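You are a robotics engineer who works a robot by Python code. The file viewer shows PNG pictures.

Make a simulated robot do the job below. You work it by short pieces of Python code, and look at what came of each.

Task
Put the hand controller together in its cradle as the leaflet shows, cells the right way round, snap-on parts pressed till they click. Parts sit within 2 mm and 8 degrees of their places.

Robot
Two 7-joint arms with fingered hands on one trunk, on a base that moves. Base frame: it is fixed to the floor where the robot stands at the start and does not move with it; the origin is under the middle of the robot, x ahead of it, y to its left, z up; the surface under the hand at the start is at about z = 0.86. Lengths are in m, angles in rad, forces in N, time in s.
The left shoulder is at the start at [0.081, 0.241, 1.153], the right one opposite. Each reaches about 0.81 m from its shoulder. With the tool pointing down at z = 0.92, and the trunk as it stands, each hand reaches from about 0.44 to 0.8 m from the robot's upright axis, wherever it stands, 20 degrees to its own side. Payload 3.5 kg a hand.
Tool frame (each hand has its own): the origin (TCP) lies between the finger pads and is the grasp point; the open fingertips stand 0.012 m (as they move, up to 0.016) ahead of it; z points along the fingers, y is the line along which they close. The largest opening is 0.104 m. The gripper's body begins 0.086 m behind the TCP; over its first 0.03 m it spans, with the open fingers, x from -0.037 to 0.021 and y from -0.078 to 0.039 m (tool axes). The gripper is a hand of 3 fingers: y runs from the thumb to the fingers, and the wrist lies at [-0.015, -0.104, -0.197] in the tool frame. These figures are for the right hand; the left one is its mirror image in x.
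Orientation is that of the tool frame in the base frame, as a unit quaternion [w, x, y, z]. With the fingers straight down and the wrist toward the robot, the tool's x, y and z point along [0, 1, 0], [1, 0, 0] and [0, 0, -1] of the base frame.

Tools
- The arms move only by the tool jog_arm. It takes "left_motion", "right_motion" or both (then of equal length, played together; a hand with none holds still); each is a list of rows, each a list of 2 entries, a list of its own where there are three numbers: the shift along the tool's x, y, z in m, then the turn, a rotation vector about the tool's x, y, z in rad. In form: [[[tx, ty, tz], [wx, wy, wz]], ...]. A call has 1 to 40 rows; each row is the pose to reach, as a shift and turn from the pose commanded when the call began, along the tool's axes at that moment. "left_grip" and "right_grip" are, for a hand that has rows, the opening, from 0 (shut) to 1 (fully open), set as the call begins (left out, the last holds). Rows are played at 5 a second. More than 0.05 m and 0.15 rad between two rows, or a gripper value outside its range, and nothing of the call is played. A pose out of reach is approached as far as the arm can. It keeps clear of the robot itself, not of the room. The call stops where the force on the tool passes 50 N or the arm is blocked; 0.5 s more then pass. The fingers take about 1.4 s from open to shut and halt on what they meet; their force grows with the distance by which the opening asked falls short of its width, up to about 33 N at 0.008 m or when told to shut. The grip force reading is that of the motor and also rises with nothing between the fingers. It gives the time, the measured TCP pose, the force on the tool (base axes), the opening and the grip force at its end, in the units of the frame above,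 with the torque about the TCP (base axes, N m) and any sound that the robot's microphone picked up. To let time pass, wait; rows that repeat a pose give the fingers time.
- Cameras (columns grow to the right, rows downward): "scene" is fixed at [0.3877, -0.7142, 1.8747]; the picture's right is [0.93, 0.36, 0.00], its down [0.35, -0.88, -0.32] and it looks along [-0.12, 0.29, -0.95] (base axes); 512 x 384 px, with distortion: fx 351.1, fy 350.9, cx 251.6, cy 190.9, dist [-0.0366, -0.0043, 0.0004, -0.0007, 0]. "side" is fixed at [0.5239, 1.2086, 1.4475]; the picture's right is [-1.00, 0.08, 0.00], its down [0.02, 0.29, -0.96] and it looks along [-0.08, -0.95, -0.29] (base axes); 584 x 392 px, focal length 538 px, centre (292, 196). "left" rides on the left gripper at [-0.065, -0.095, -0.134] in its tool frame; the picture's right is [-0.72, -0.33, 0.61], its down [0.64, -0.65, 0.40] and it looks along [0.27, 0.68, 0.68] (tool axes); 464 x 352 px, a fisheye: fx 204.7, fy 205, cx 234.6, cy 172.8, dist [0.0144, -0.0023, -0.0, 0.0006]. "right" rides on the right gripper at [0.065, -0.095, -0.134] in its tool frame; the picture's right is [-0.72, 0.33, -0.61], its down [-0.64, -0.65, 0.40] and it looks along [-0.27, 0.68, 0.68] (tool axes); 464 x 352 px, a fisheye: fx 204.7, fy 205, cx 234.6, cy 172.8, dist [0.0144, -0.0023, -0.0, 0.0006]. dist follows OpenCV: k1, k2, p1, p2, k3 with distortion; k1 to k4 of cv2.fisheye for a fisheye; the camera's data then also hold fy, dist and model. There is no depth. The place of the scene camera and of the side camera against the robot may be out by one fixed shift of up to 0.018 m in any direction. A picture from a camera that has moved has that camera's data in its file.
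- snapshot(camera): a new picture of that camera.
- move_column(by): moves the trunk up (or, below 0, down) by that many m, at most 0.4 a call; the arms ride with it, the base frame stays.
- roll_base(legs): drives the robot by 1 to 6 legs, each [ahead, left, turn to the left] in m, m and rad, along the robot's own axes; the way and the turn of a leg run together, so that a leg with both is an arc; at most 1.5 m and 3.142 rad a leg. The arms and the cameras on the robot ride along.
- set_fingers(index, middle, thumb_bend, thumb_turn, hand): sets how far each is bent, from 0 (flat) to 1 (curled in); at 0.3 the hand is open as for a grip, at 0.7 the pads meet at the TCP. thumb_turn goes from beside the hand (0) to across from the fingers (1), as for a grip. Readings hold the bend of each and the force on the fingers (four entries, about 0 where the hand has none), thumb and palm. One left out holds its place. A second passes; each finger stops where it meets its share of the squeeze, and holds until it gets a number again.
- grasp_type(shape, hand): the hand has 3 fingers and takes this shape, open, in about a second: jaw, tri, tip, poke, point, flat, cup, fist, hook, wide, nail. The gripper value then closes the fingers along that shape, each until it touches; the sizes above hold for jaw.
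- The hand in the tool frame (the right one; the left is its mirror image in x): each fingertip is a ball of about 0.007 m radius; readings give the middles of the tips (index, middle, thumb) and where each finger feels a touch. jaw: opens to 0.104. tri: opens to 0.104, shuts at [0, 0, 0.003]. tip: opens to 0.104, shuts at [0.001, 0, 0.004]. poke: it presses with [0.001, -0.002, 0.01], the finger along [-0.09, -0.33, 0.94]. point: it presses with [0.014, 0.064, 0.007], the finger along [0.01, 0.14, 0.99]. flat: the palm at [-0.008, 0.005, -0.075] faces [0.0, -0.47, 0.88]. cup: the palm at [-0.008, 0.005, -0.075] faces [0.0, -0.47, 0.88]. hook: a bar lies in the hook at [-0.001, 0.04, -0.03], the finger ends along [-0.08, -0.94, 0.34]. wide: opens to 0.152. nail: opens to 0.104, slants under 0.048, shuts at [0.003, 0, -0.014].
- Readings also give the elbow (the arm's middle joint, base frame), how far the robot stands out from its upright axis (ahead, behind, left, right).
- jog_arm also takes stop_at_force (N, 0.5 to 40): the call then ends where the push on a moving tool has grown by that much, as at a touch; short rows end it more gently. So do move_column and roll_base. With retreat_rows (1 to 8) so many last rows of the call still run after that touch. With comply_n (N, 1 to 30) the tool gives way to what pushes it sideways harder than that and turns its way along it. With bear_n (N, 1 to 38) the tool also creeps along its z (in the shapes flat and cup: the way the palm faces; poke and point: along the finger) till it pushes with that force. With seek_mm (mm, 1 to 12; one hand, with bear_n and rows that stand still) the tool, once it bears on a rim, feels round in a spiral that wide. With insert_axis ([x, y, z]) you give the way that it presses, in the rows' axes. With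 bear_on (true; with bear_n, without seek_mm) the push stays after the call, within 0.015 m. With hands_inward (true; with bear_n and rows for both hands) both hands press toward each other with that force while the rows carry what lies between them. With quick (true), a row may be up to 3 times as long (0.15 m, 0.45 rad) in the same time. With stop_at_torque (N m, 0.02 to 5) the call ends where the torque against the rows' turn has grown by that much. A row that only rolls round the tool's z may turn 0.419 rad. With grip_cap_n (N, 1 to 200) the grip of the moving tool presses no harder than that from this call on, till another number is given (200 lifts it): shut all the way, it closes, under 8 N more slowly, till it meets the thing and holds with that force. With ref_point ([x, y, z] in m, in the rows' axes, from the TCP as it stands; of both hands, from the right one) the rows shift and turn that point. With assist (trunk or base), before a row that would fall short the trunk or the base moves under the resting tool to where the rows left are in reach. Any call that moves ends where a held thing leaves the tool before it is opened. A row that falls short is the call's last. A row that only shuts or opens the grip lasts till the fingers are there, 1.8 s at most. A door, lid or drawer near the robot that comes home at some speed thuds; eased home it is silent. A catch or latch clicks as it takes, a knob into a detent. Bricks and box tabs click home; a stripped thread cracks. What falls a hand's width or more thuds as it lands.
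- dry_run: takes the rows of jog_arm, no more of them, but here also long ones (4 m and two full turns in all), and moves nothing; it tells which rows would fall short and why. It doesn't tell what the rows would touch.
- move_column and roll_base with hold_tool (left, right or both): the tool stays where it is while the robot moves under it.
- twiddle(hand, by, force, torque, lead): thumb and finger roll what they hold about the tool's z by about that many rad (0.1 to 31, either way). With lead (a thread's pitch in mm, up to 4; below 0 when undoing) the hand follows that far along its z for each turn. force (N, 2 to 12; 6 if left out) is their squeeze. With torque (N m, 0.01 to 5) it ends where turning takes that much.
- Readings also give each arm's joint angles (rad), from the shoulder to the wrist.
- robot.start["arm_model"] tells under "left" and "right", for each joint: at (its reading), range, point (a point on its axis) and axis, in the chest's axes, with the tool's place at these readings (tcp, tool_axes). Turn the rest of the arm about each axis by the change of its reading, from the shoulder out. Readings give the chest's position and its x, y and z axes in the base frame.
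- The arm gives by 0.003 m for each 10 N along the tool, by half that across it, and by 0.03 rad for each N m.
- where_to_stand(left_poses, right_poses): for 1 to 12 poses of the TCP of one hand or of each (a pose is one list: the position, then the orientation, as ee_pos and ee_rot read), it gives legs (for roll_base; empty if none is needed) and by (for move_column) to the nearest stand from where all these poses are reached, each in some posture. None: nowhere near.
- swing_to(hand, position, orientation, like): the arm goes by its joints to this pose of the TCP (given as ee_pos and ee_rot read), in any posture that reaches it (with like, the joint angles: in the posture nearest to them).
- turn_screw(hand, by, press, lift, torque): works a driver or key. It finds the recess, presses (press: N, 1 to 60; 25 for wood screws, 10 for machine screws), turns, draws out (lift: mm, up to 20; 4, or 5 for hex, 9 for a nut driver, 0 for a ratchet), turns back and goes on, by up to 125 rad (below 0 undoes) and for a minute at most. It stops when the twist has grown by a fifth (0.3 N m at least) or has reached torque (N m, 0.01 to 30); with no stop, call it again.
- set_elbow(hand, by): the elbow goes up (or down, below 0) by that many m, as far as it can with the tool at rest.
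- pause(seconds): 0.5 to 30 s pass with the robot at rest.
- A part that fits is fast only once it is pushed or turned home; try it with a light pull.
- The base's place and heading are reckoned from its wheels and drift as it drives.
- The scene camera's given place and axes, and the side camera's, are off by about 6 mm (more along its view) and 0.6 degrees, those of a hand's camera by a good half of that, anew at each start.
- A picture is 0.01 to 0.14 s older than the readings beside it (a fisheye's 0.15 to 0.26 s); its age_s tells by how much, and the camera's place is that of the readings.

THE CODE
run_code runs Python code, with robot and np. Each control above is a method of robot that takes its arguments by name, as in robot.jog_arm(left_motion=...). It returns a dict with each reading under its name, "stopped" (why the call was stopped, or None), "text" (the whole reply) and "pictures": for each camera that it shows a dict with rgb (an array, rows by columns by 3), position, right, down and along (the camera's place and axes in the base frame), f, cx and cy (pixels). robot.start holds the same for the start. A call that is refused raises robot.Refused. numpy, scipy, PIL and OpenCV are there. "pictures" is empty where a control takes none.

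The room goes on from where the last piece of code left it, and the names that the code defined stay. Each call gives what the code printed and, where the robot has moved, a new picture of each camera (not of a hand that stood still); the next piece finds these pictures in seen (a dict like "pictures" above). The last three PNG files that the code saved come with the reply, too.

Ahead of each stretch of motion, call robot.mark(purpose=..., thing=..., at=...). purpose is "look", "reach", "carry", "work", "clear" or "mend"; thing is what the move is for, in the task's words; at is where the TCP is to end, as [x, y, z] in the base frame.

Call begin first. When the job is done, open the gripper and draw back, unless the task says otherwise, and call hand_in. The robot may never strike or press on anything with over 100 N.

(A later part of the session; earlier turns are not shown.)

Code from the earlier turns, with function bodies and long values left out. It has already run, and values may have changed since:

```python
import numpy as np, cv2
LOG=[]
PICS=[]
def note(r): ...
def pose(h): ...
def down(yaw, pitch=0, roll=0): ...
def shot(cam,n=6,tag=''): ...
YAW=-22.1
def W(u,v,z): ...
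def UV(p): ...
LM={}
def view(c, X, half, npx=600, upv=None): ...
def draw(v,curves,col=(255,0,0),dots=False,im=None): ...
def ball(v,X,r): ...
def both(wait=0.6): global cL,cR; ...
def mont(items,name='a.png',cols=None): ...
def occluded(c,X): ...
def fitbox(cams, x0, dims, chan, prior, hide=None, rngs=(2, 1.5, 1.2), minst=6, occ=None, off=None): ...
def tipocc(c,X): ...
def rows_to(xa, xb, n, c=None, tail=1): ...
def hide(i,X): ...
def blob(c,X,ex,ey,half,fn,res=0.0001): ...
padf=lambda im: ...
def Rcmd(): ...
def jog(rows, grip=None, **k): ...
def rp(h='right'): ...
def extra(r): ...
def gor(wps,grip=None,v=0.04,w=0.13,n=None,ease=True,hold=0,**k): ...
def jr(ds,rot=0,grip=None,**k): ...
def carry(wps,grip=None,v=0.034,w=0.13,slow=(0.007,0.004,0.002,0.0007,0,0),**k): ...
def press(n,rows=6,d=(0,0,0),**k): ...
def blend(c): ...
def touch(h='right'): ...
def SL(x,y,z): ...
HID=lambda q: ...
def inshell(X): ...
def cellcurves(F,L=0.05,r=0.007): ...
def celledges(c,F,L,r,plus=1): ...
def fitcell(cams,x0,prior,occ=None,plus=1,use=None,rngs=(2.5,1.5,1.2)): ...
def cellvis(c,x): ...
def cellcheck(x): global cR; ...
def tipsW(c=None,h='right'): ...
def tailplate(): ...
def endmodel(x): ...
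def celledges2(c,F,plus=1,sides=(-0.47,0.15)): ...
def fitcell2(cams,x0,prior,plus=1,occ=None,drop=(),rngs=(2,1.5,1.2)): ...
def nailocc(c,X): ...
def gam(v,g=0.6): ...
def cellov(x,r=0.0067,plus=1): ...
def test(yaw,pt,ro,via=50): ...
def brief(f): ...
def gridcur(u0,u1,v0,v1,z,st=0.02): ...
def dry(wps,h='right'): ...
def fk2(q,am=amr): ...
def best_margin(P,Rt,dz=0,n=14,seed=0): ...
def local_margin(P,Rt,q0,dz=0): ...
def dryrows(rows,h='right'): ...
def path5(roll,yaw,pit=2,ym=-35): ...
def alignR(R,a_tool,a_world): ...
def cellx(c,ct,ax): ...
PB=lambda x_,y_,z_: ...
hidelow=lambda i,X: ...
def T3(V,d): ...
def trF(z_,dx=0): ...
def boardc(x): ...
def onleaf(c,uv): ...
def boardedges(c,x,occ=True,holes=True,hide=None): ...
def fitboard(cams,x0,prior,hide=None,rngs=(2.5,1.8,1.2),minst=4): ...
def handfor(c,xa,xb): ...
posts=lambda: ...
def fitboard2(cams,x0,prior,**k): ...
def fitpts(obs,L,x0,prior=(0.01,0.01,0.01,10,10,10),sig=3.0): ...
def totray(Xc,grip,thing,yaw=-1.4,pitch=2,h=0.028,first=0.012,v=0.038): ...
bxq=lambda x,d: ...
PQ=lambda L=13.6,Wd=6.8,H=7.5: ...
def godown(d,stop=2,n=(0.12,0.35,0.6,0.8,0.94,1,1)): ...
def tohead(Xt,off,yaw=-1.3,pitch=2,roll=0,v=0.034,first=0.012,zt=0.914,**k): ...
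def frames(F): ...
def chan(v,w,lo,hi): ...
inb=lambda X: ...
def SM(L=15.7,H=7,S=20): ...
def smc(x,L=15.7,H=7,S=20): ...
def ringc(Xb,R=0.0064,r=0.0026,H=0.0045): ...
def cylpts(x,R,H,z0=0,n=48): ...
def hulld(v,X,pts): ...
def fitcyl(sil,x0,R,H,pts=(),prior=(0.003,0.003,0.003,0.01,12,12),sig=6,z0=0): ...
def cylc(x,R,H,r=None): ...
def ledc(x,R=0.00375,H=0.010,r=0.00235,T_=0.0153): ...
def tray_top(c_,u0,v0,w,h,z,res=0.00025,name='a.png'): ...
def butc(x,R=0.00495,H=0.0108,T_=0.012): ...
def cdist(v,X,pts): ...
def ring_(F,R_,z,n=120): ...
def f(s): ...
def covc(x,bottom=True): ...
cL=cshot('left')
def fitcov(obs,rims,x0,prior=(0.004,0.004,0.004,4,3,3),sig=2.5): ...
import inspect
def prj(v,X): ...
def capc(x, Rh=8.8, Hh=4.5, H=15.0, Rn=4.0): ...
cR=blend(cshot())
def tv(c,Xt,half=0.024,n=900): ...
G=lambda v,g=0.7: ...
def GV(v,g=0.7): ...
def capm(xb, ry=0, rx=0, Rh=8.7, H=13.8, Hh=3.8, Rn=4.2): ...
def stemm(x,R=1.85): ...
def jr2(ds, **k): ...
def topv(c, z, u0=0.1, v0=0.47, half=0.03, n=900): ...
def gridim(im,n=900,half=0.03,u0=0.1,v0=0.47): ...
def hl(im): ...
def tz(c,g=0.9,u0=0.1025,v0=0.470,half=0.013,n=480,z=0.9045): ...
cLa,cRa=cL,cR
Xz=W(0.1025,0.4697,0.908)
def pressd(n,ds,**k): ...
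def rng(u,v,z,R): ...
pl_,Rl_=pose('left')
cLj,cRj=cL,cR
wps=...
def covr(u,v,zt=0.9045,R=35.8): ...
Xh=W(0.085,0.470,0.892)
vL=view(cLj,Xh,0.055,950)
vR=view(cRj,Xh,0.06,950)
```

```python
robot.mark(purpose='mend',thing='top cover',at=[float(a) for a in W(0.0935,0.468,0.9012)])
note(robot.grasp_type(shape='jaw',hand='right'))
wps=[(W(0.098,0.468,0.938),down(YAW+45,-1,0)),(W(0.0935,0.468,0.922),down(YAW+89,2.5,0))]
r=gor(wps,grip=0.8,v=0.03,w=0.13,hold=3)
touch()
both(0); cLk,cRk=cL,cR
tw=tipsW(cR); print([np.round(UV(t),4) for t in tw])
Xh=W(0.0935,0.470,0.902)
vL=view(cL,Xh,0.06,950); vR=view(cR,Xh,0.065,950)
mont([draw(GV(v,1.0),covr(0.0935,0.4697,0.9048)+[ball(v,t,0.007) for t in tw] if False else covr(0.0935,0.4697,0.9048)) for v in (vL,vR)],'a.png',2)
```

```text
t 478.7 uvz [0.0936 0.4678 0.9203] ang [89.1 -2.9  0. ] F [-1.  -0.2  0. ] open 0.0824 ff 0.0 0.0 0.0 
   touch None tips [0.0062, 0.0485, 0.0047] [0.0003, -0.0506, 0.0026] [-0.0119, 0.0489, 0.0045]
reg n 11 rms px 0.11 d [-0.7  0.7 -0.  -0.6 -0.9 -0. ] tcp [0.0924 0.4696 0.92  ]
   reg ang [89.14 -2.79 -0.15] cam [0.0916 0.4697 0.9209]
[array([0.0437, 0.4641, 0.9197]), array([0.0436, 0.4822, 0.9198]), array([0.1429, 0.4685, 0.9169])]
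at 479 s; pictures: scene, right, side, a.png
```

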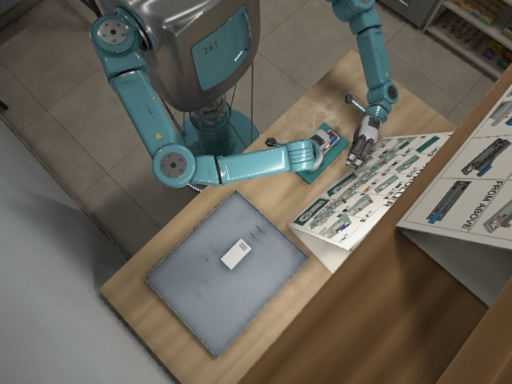

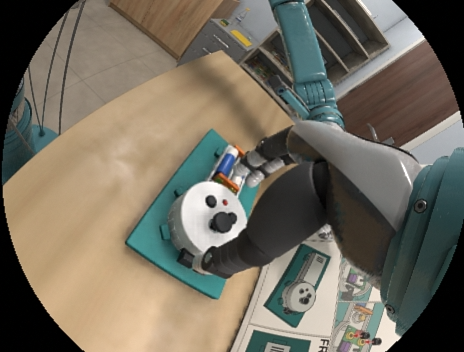

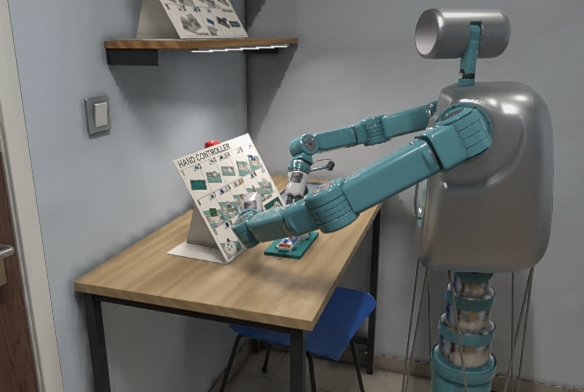

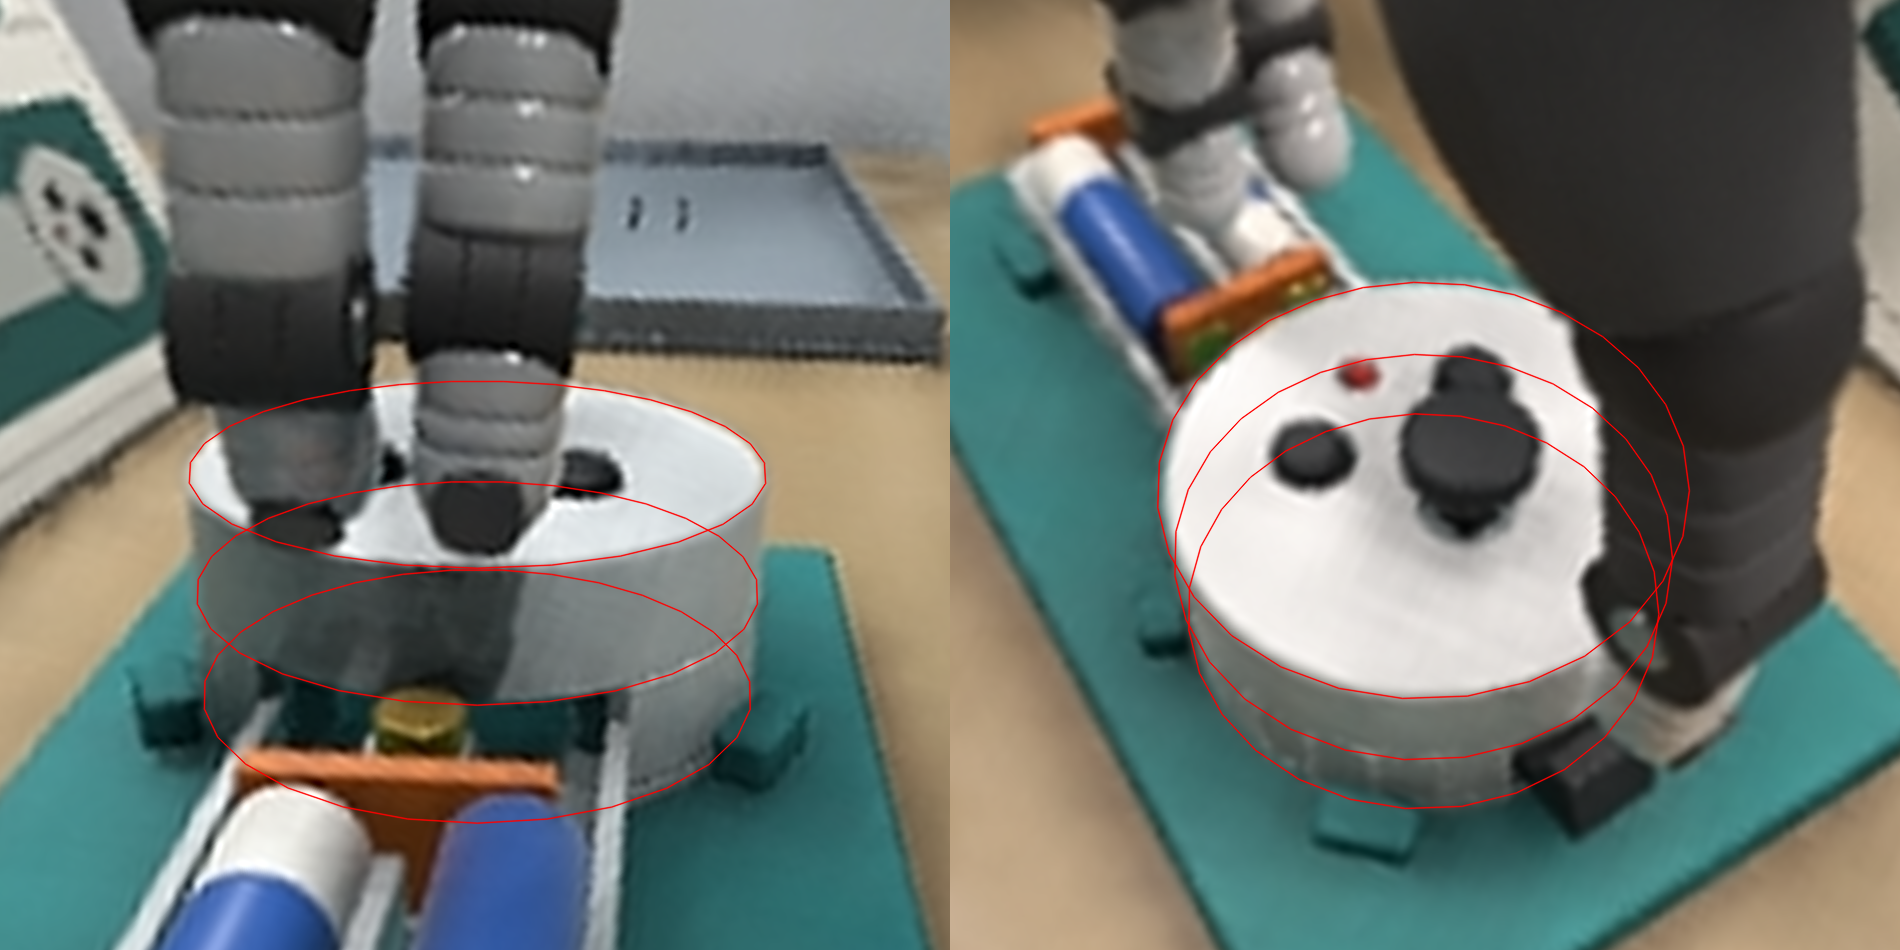

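```python
r=godown([0.0,-0.0017,-0.0193],stop=2.5)
touch()
both(0)
tw=tipsW(cR); print([np.round(UV(t),4) for t in tw])
if not r['stopped']:
    r=jr([(0,0,0)]*2,grip=0.55,grip_cap_n=26)
    touch(); print([ln for ln in r['text'].split('\n') if 'right_mean' in ln or 'heard' in ln or 'right_wrist_t' in ln])
    both(0); cLm,cRm=cL,cR
    tw=tipsW(cR); print([np.round(UV(t),4) for t in tw])
Xh=W(0.0935,0.470,0.897)
vL=view(cL,Xh,0.06,950); vR=view(cR,Xh,0.065,950)
mont([G(vL,0.9),G(vR,1.0)]+[draw(GV(v,1.0),covr(0.0935,0.4697,0.9048)) for v in (vL,vR)],'a.png',2)
```

```text
t 480.3 uvz [0.0938 0.466  0.9025] ang [89.1 -2.8 -0.1] F [ 0.4 -0.6  0.7] open 0.0824 ff 0.0 0.0 0.0 
   touch None tips [0.0062, 0.0485, 0.0047] [0.0003, -0.0506, 0.0026] [-0.0119, 0.0489, 0.0045]
reg n 9 rms px 0.21 d [-0.6  0.5  1.5  0.5 -0.4  0.4] tcp [0.0933 0.4677 0.9015]
   reg ang [89.13 -2.9  -0.13] cam [0.0939 0.4675 0.9031]
[array([0.0446, 0.4622, 0.9012]), array([0.0445, 0.4803, 0.9014]), array([0.1438, 0.4666, 0.8983])]
t 481.9 uvz [0.0943 0.466  0.9025] ang [89.1 -2.8 -0.1] F [ 1.3  0.1 -0.2] open 0.0601 ff 14.1 7.9 23.3 
   touch [[0.0058, 0.0357, 0.0046], [-0.0099, 0.0353, 0.0045], [-0.0006, -0.0347, 0.0028]] tips [0.0062, 0.0383, 0.0039] [-0.0001, -0.0393, 0.0036] [-0.0103, 0.0397, 0.0041]
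['right_mean force: [-0.66, -1.13, -0.05]', 'right_wrist_torque: [-0.03, -0.01, -0.04]']
reg n 8 rms px 0.12 d [-0.7  0.5  1.6  0.1 -1.4 -0. ] tcp [0.0939 0.4676 0.9013]
   reg ang [89.15 -2.76 -0.15] cam [0.0944 0.4675 0.9031]
[array([0.0555, 0.462 , 0.9012]), array([0.0543, 0.4785, 0.901 ]), array([0.1331, 0.4672, 0.8978])]
at 482 s; pictures: scene, right, side, a.png
```

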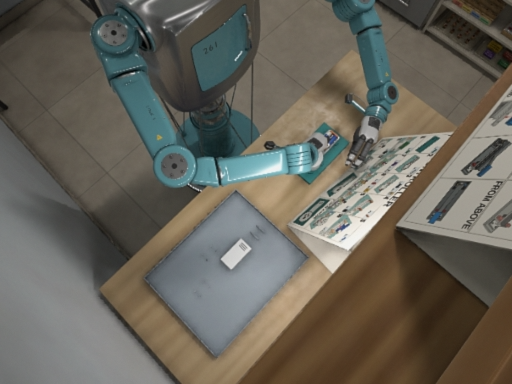

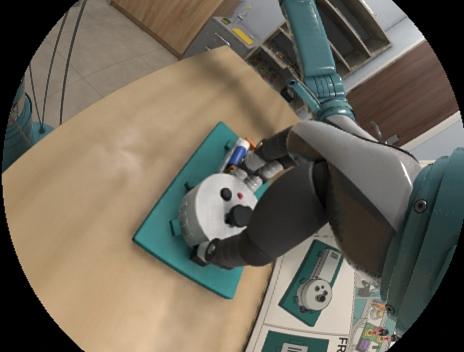

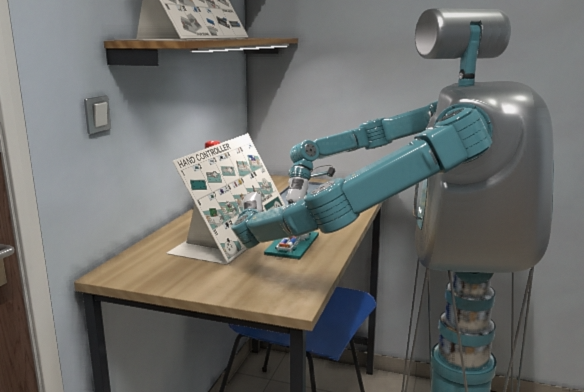

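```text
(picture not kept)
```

```python
robot.mark(purpose='mend',thing='top cover',at=[float(a) for a in W(0.0939,0.4676,0.9013)])
PT=0;DZ=0
def heard(r): return [ln for ln in r['text'].split('\n') if 'heard' in ln]
for i in range(3):
    r=jr2([(0,0,-0.0002,-1.0),(0,0,-0.0004,-2.0)]); PT-=2; DZ-=0.0004
    print('  pitch',PT,'T',np.round(UV(r['right_wrist_torque']),2),r.get('right_touch'))
    if heard(r) or r['stopped']: break
both(0); cLn,cRn=cL,cR
vL=view(cL,Xh,0.06,950); vR=view(cR,Xh,0.065,950)
mont([G(vL,0.9),G(vR,1.0)],'a.png',2)
```

```text
t 482.8 uvz [0.0939 0.4659 0.9031] ang [89.  -1.2 -0.3] F [ 1.7 -1.5  2. ] open 0.063 ff 12.1 7.3 21.0 
  pitch -2 T [ 0.    0.24 -0.04] [[0.0042, 0.0338, 0.0033], [-0.0103, 0.0353, 0.0043], [-0.0012, -0.0364, 0.0031]]
t 483.6 uvz [0.0936 0.4656 0.9029] ang [89.1  0.4 -0.3] F [0.7 0.1 3.4] open 0.062 ff 12.8 8.2 21.5 
  pitch -4 T [ 0.    0.47 -0.02] [[0.0049, 0.0341, 0.0035], [-0.0105, 0.0345, 0.0028], [-0.001, -0.0366, 0.0035]]
   (chain reset)
t 484.5 uvz [0.0941 0.4664 0.9039] ang [89.   1.9 -0.2] F [ 0.4 -0.7  5.8] open 0.063 ff 11.2 9.1 18.5 
  pitch -6 T [ 0.03  0.68 -0.09] [[0.0044, 0.0342, 0.0047], [-0.0096, 0.036, 0.0049], [-0.0005, -0.0364, 0.0039]]
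reg n 8 rms px 0.12 d [-1.8  1.6  0.3 -0.5 -1.4  0.7] tcp [0.093  0.4683 0.903 ]
   reg ang [88.91  2.03 -0.31] cam [0.0913 0.4687 0.9051]
at 485 s; pictures: scene, right, side, a.png
```

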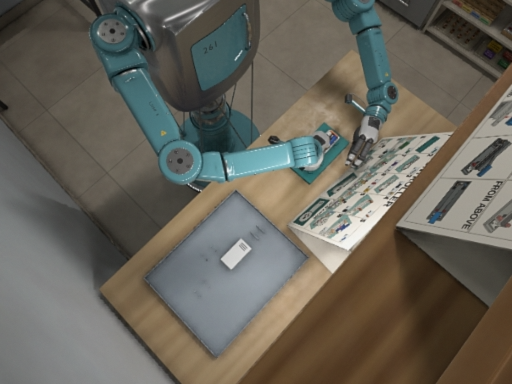

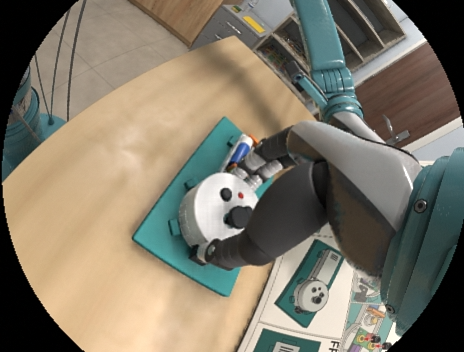

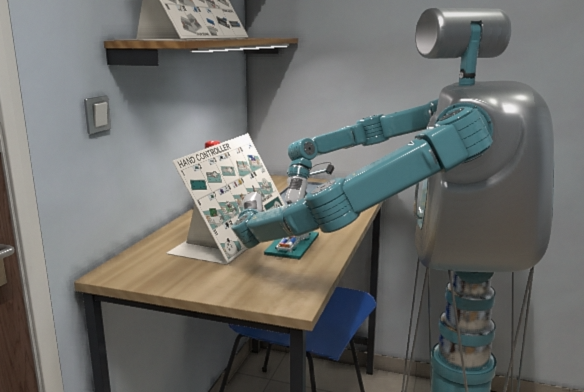

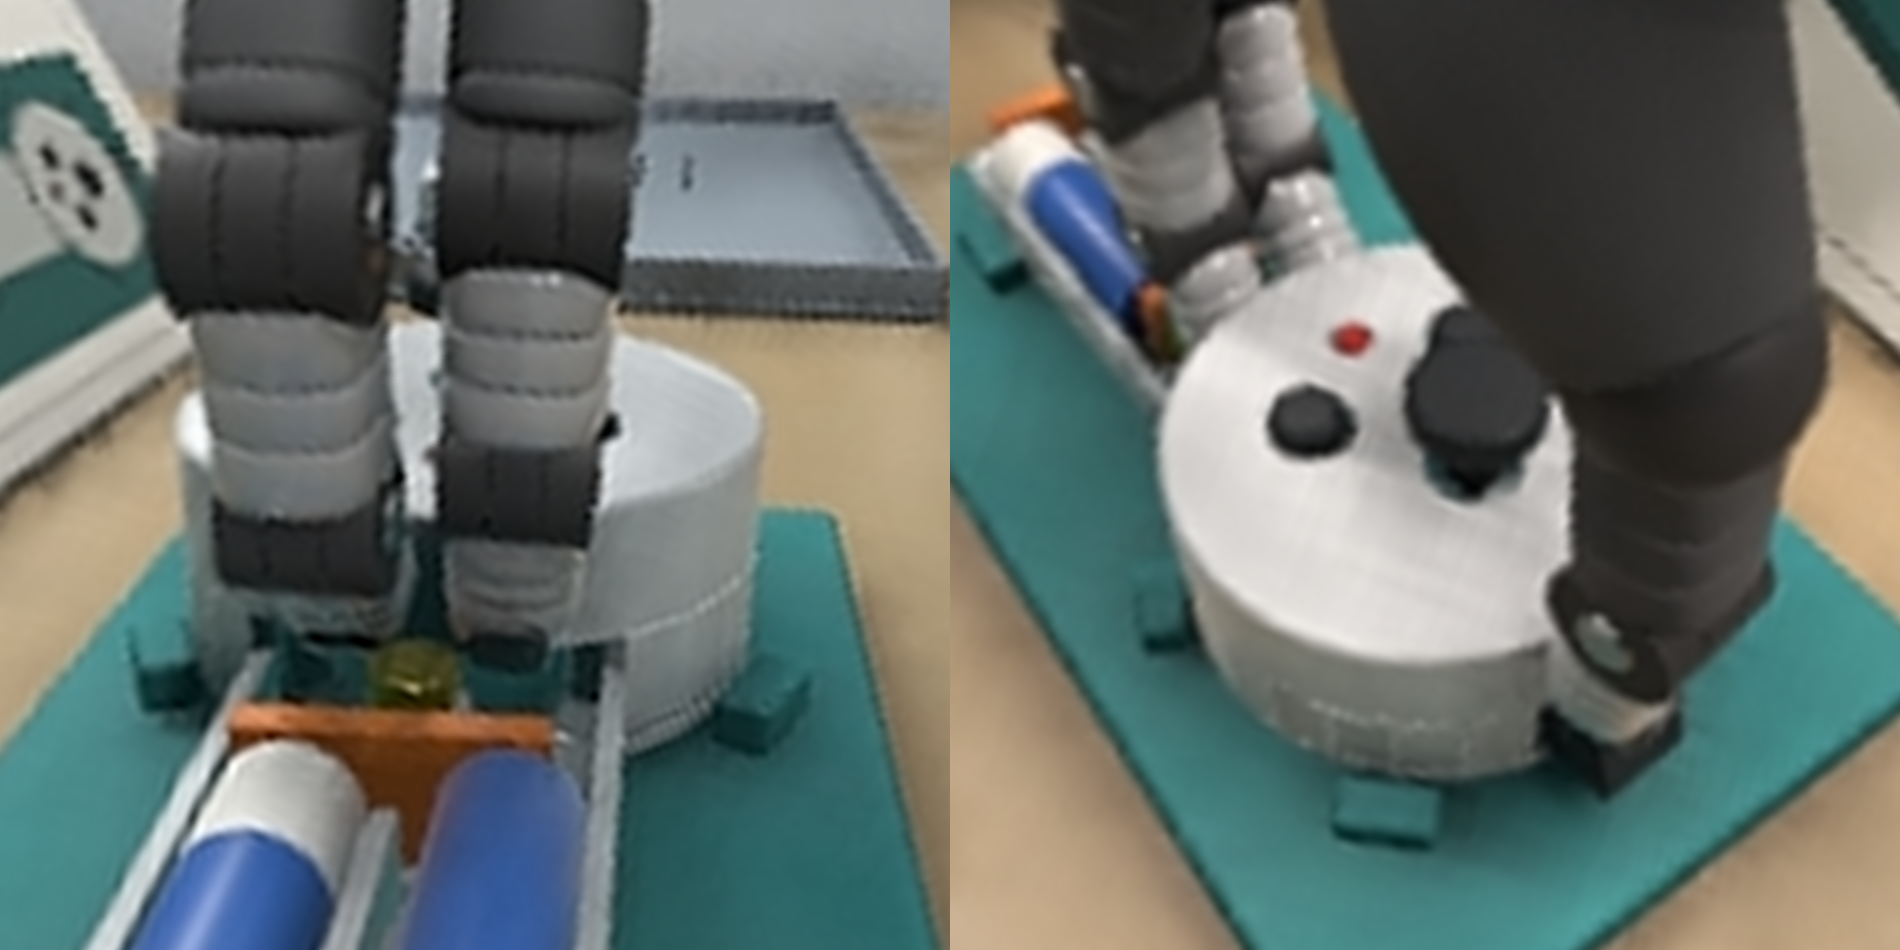

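```python
for i in range(3):
    k=dict(grip=0.45,grip_cap_n=33) if i==0 else {}
    r=jr2([(0,0,-0.0003,-1.0),(0,0,-0.0007,-2.0)],**k); PT-=2; DZ-=0.0007
    print('  pitch',PT,'T',np.round(UV(r['right_wrist_torque']),2),r.get('right_touch'))
    if heard(r) or r['stopped']: break
both(0); cLo,cRo=cL,cR
vL=view(cL,Xh,0.06,950); vR=view(cR,Xh,0.065,950)
mont([G(vL,0.9),G(vR,1.0)],'a.png',2)
```

```text
t 485.4 uvz [0.0922 0.4668 0.9044] ang [88.8  3.6 -0.1] F [2.4 0.1 7.4] open 0.0563 ff 18.2 14.2 31.8 
  pitch -8 T [ 0.04  0.91 -0.04] [[0.0063, 0.0344, 0.0037], [-0.0097, 0.0348, 0.0041], [0.0003, -0.0366, 0.0034]]
t 486.1 uvz [0.0918 0.4665 0.9056] ang [89.1  4.8 -0.3] F [ 2.9 -0.7  9.3] open 0.055 ff 18.8 17.6 33.0 
  pitch -10 T [0.07 1.26 0.  ] [[0.0054, 0.0331, 0.0042], [-0.0092, 0.0346, 0.0037], [-0.0002, -0.0372, 0.0026]]
   (chain reset)
t 487.1 uvz [0.0914 0.4668 0.9065] ang [89.1  6.2 -0.3] F [ 2.9 -1.6 13.4] open 0.0536 ff 16.5 23.3 28.5 
  pitch -12 T [ 0.11  1.47 -0.12] [[0.0051, 0.0334, 0.0032], [-0.0086, 0.0373, 0.0056], [-0.0001, -0.0369, 0.0036]]
reg n 7 rms px 0.13 d [-2.9  1.1 -0.3 -0.1  0.2  2.4] tcp [0.0918 0.4683 0.9046]
   reg ang [89.03  6.11 -0.31] cam [0.0897 0.4699 0.9064]
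at 487 s; pictures: scene, right, side, a.png
```

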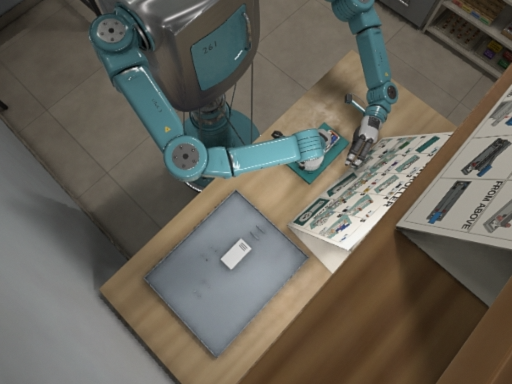

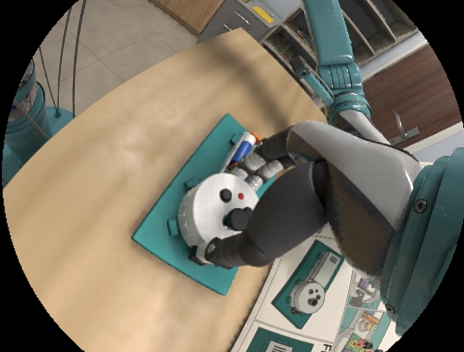

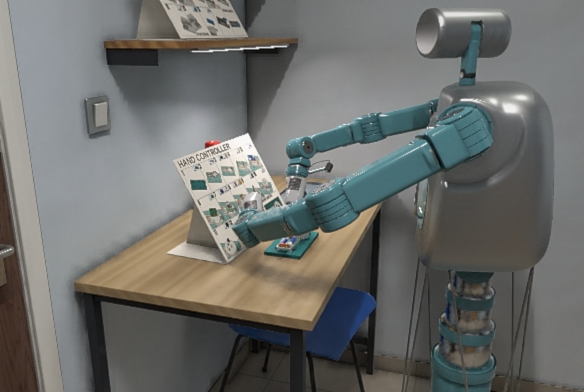

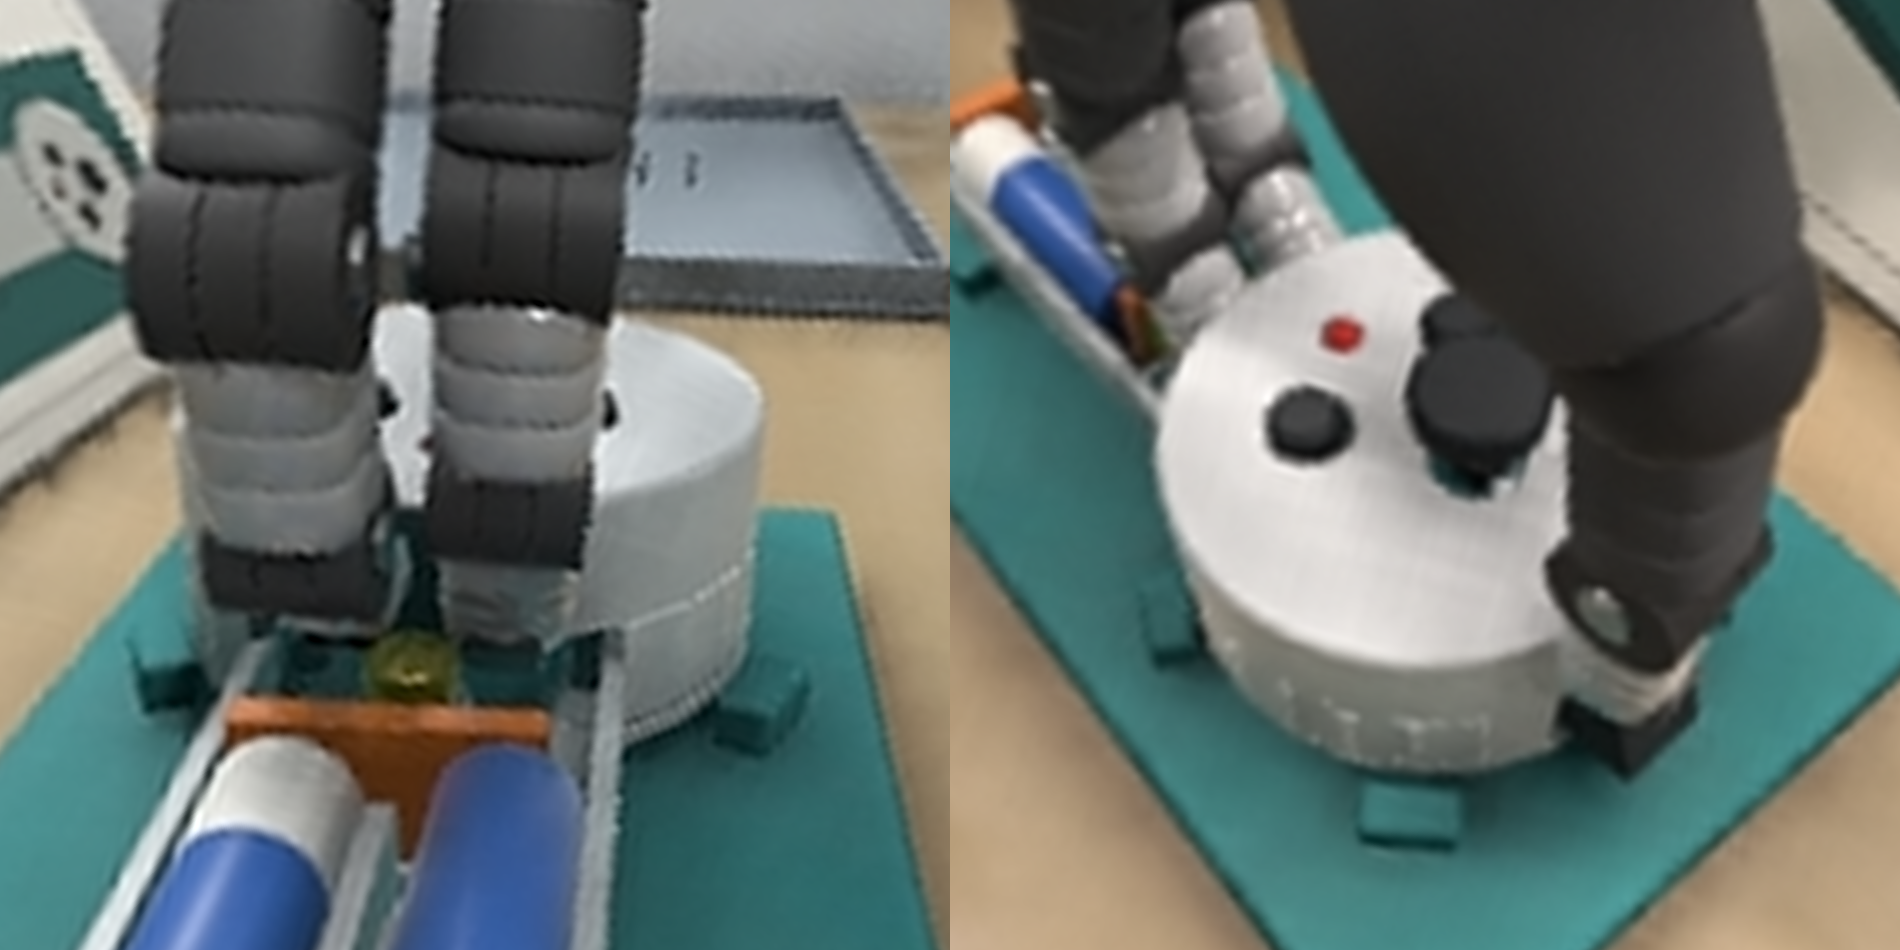

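```python
r=jr2([(0.0003,0,0.0008,2.0),(0.0007,0,0.0016,4.0),(0.001,0,0.0024,6.0),(0.001,0,0.0024,6.0),(0.001,0,0.0024,6.0)],grip_cap_n=20)
print('T',np.round(UV(r['right_wrist_torque']),2),r.get('right_touch'),r.get('right_mean force'))
both(0)
vL=view(cL,Xh,0.06,950); vR=view(cR,Xh,0.065,950)
mont([G(vL,0.9),G(vR,1.0)],'a.png',2)
print(brief(shot))
```

```text
(chain reset)
t 488.1 uvz [0.0935 0.4678 0.9032] ang [88.8  2.5 -0.1] F [ 0.5 -1.7  5.4] open 0.0607 ff 11.7 12.1 19.5 
T [ 0.03  0.25 -0.18] [[0.006, 0.0339, 0.0039], [-0.0099, 0.0368, 0.0067], [-0.0011, -0.0352, 0.0043]] [-1.56, 0.24, 4.87]
reg n 8 rms px 0.12 d [-1.1  0.3 -0.8 -0.5 -0.8  0.1] tcp [0.0941 0.4678 0.9027]
   reg ang [88.88  2.53 -0.24] cam [0.0929 0.4687 0.9029]
avg + NULL cam, n (2) =p; dict + NULL ST (1) p 'st' =; cam, p 'cam' =; tag, p 'tag' =; PICS append + NULL|self p (1) ; p RET;
at 488 s; pictures: scene, right, side, a.png
```

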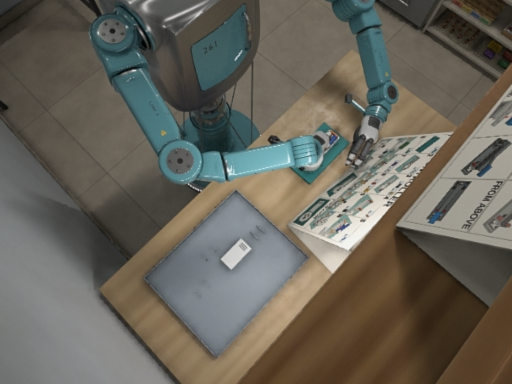

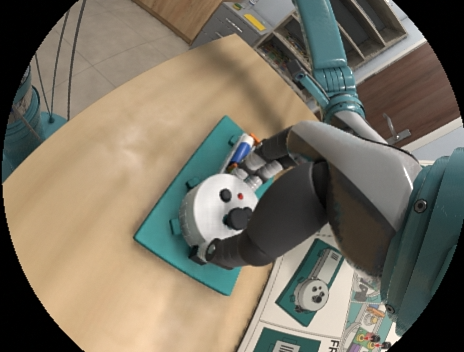

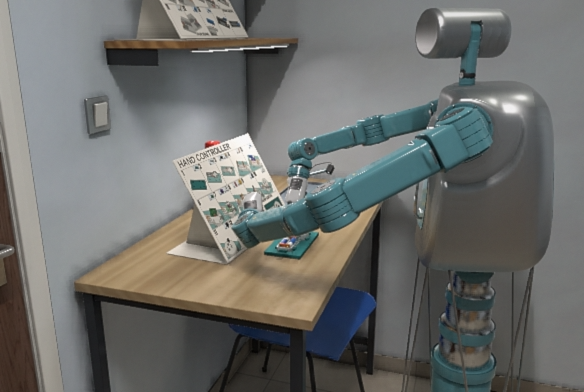

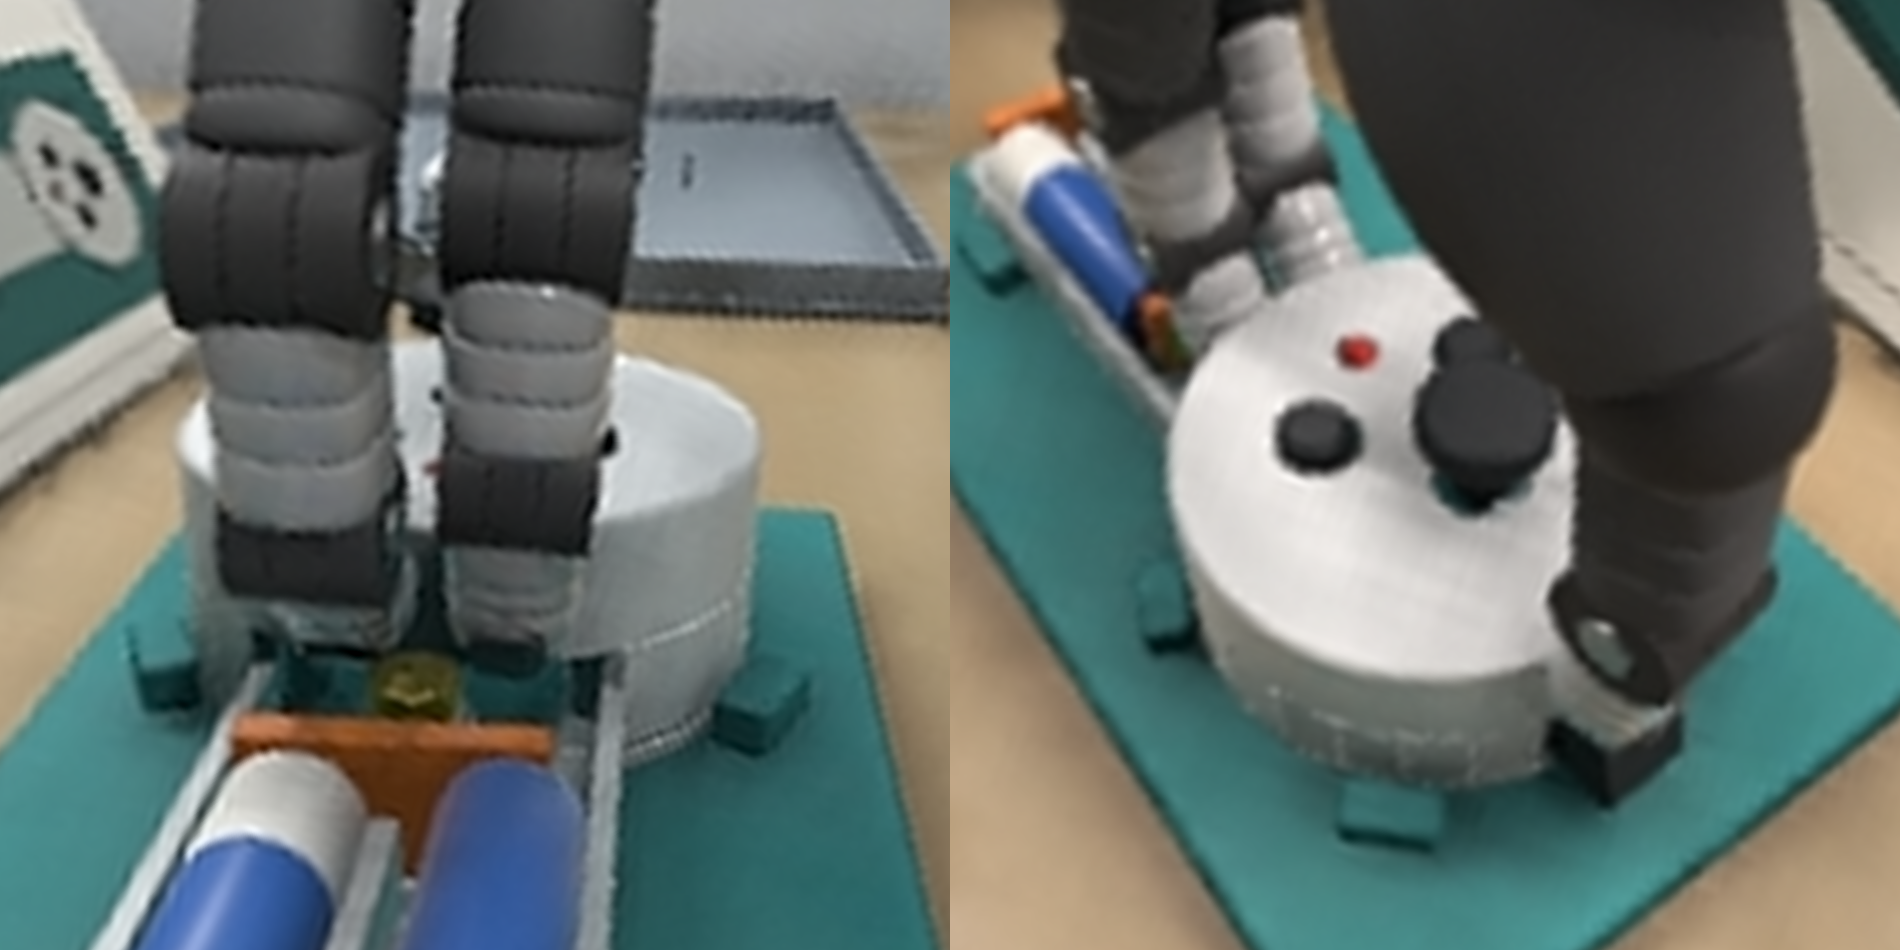

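```python
print(len(PICS))
idx=[(i,p['cam'],p['st'].get('t')) for i,p in enumerate(PICS) if isinstance(p,dict) and 'st' in p and 185<(p['st'].get('t') or 0)<305]
print(idx)
```

```text
341
[(119, 'right', 186.3), (120, 'left', 186.3), (121, 'right', 187.7), (122, 'left', 187.7), (123, 'right', 189.7), (124, 'left', 189.7), (125, 'right', 191.6), (126, 'left', 191.6), (127, 'right', 193.5), (128, 'left', 193.5), (129, 'right', 195.8), (130, 'left', 195.8), (131, 'right', 196.9), (132, 'left', 196.9), (133, 'right', 199.2), (134, 'left', 199.2), (135, 'right', 203.3), (136, 'left', 203.3), (137, 'right', 206.4), (138, 'left', 206.4), (139, 'right', 208.8), (140, 'left', 208.8), (141, 'right', 212.6), (142, 'left', 212.6), (143, 'right', 217.1), (144, 'left', 217.1), (145, 'right', 219.8), (146, 'left', 219.8), (147, 'right', 222.7), (148, 'left', 222.7), (149, 'right', 226.6), (150, 'left', 226.6), (151, 'right', 232.9), (152, 'left', 232.9), (153, 'right', 234.0), (154, 'left', 234.0), (155, 'right', 238.9), (156, 'left', 238.9), (157, 'left', 238.9), (158, 'right', 241.8), (159, 'left', 241.8), (160, 'right', 242.9), (161, 'left', 242.9), (162, 'right', 242.9), (163, 'right', 246.6), (164, 'left', 246.6), (165, 'right', 247.9), (166, 'left', 247.9), (167, 'right', 249.5), (168, 'left', 249.5), (169, 'right', 251.1), (170, 'left', 251.1), (171, 'right', 254.1), (172, 'left', 254.1), (173, 'right', 258.6), (174, 'right', 260.4), (175, 'right', 263.0), (176, 'right', 267.9), (177, 'left', 267.9), (178, 'right', 269.2), (179, 'left', 269.2), (180, 'right', 270.4), (181, 'left', 270.4), (182, 'right', 272.8), (183, 'left', 272.8), (184, 'right', 276.3), (185, 'left', 276.3), (186, 'right', 281.7), (187, 'left', 281.7), (188, 'right', 286.4), (189, 'right', 288.0), (190, 'right',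 289.5), (191, 'right', 291.3), (192, 'right', 296.7), (193, 'left', 296.7), (194, 'right', 298.1), (195, 'left', 298.1), (196, 'right', 299.1), (197, 'left', 299.1), (198, 'right', 300.9), (199, 'left', 300.9)]
at 488 s; pictures: none, as the robot has not moved
```

```python
Xb=W(0.1035,0.466,0.894)
def pv(i,X,half,n,g=0.8): return G(view(blend(PICS[i]) if False else PICS[i],X,half,n),g)
mont([pv(i,Xb,0.02,640) for i in (172,177,183,187,197,199)],'a.png',3)
Xp=W(-0.0185,0.472,0.888)
mont([hl(pv(i,Xp,0.024,480)) for i in (120,122,124,126,128,130,132,134,136,138,140,142)],'b.png',4)
```

```text
at 488 s; pictures: a.png, b.png
```

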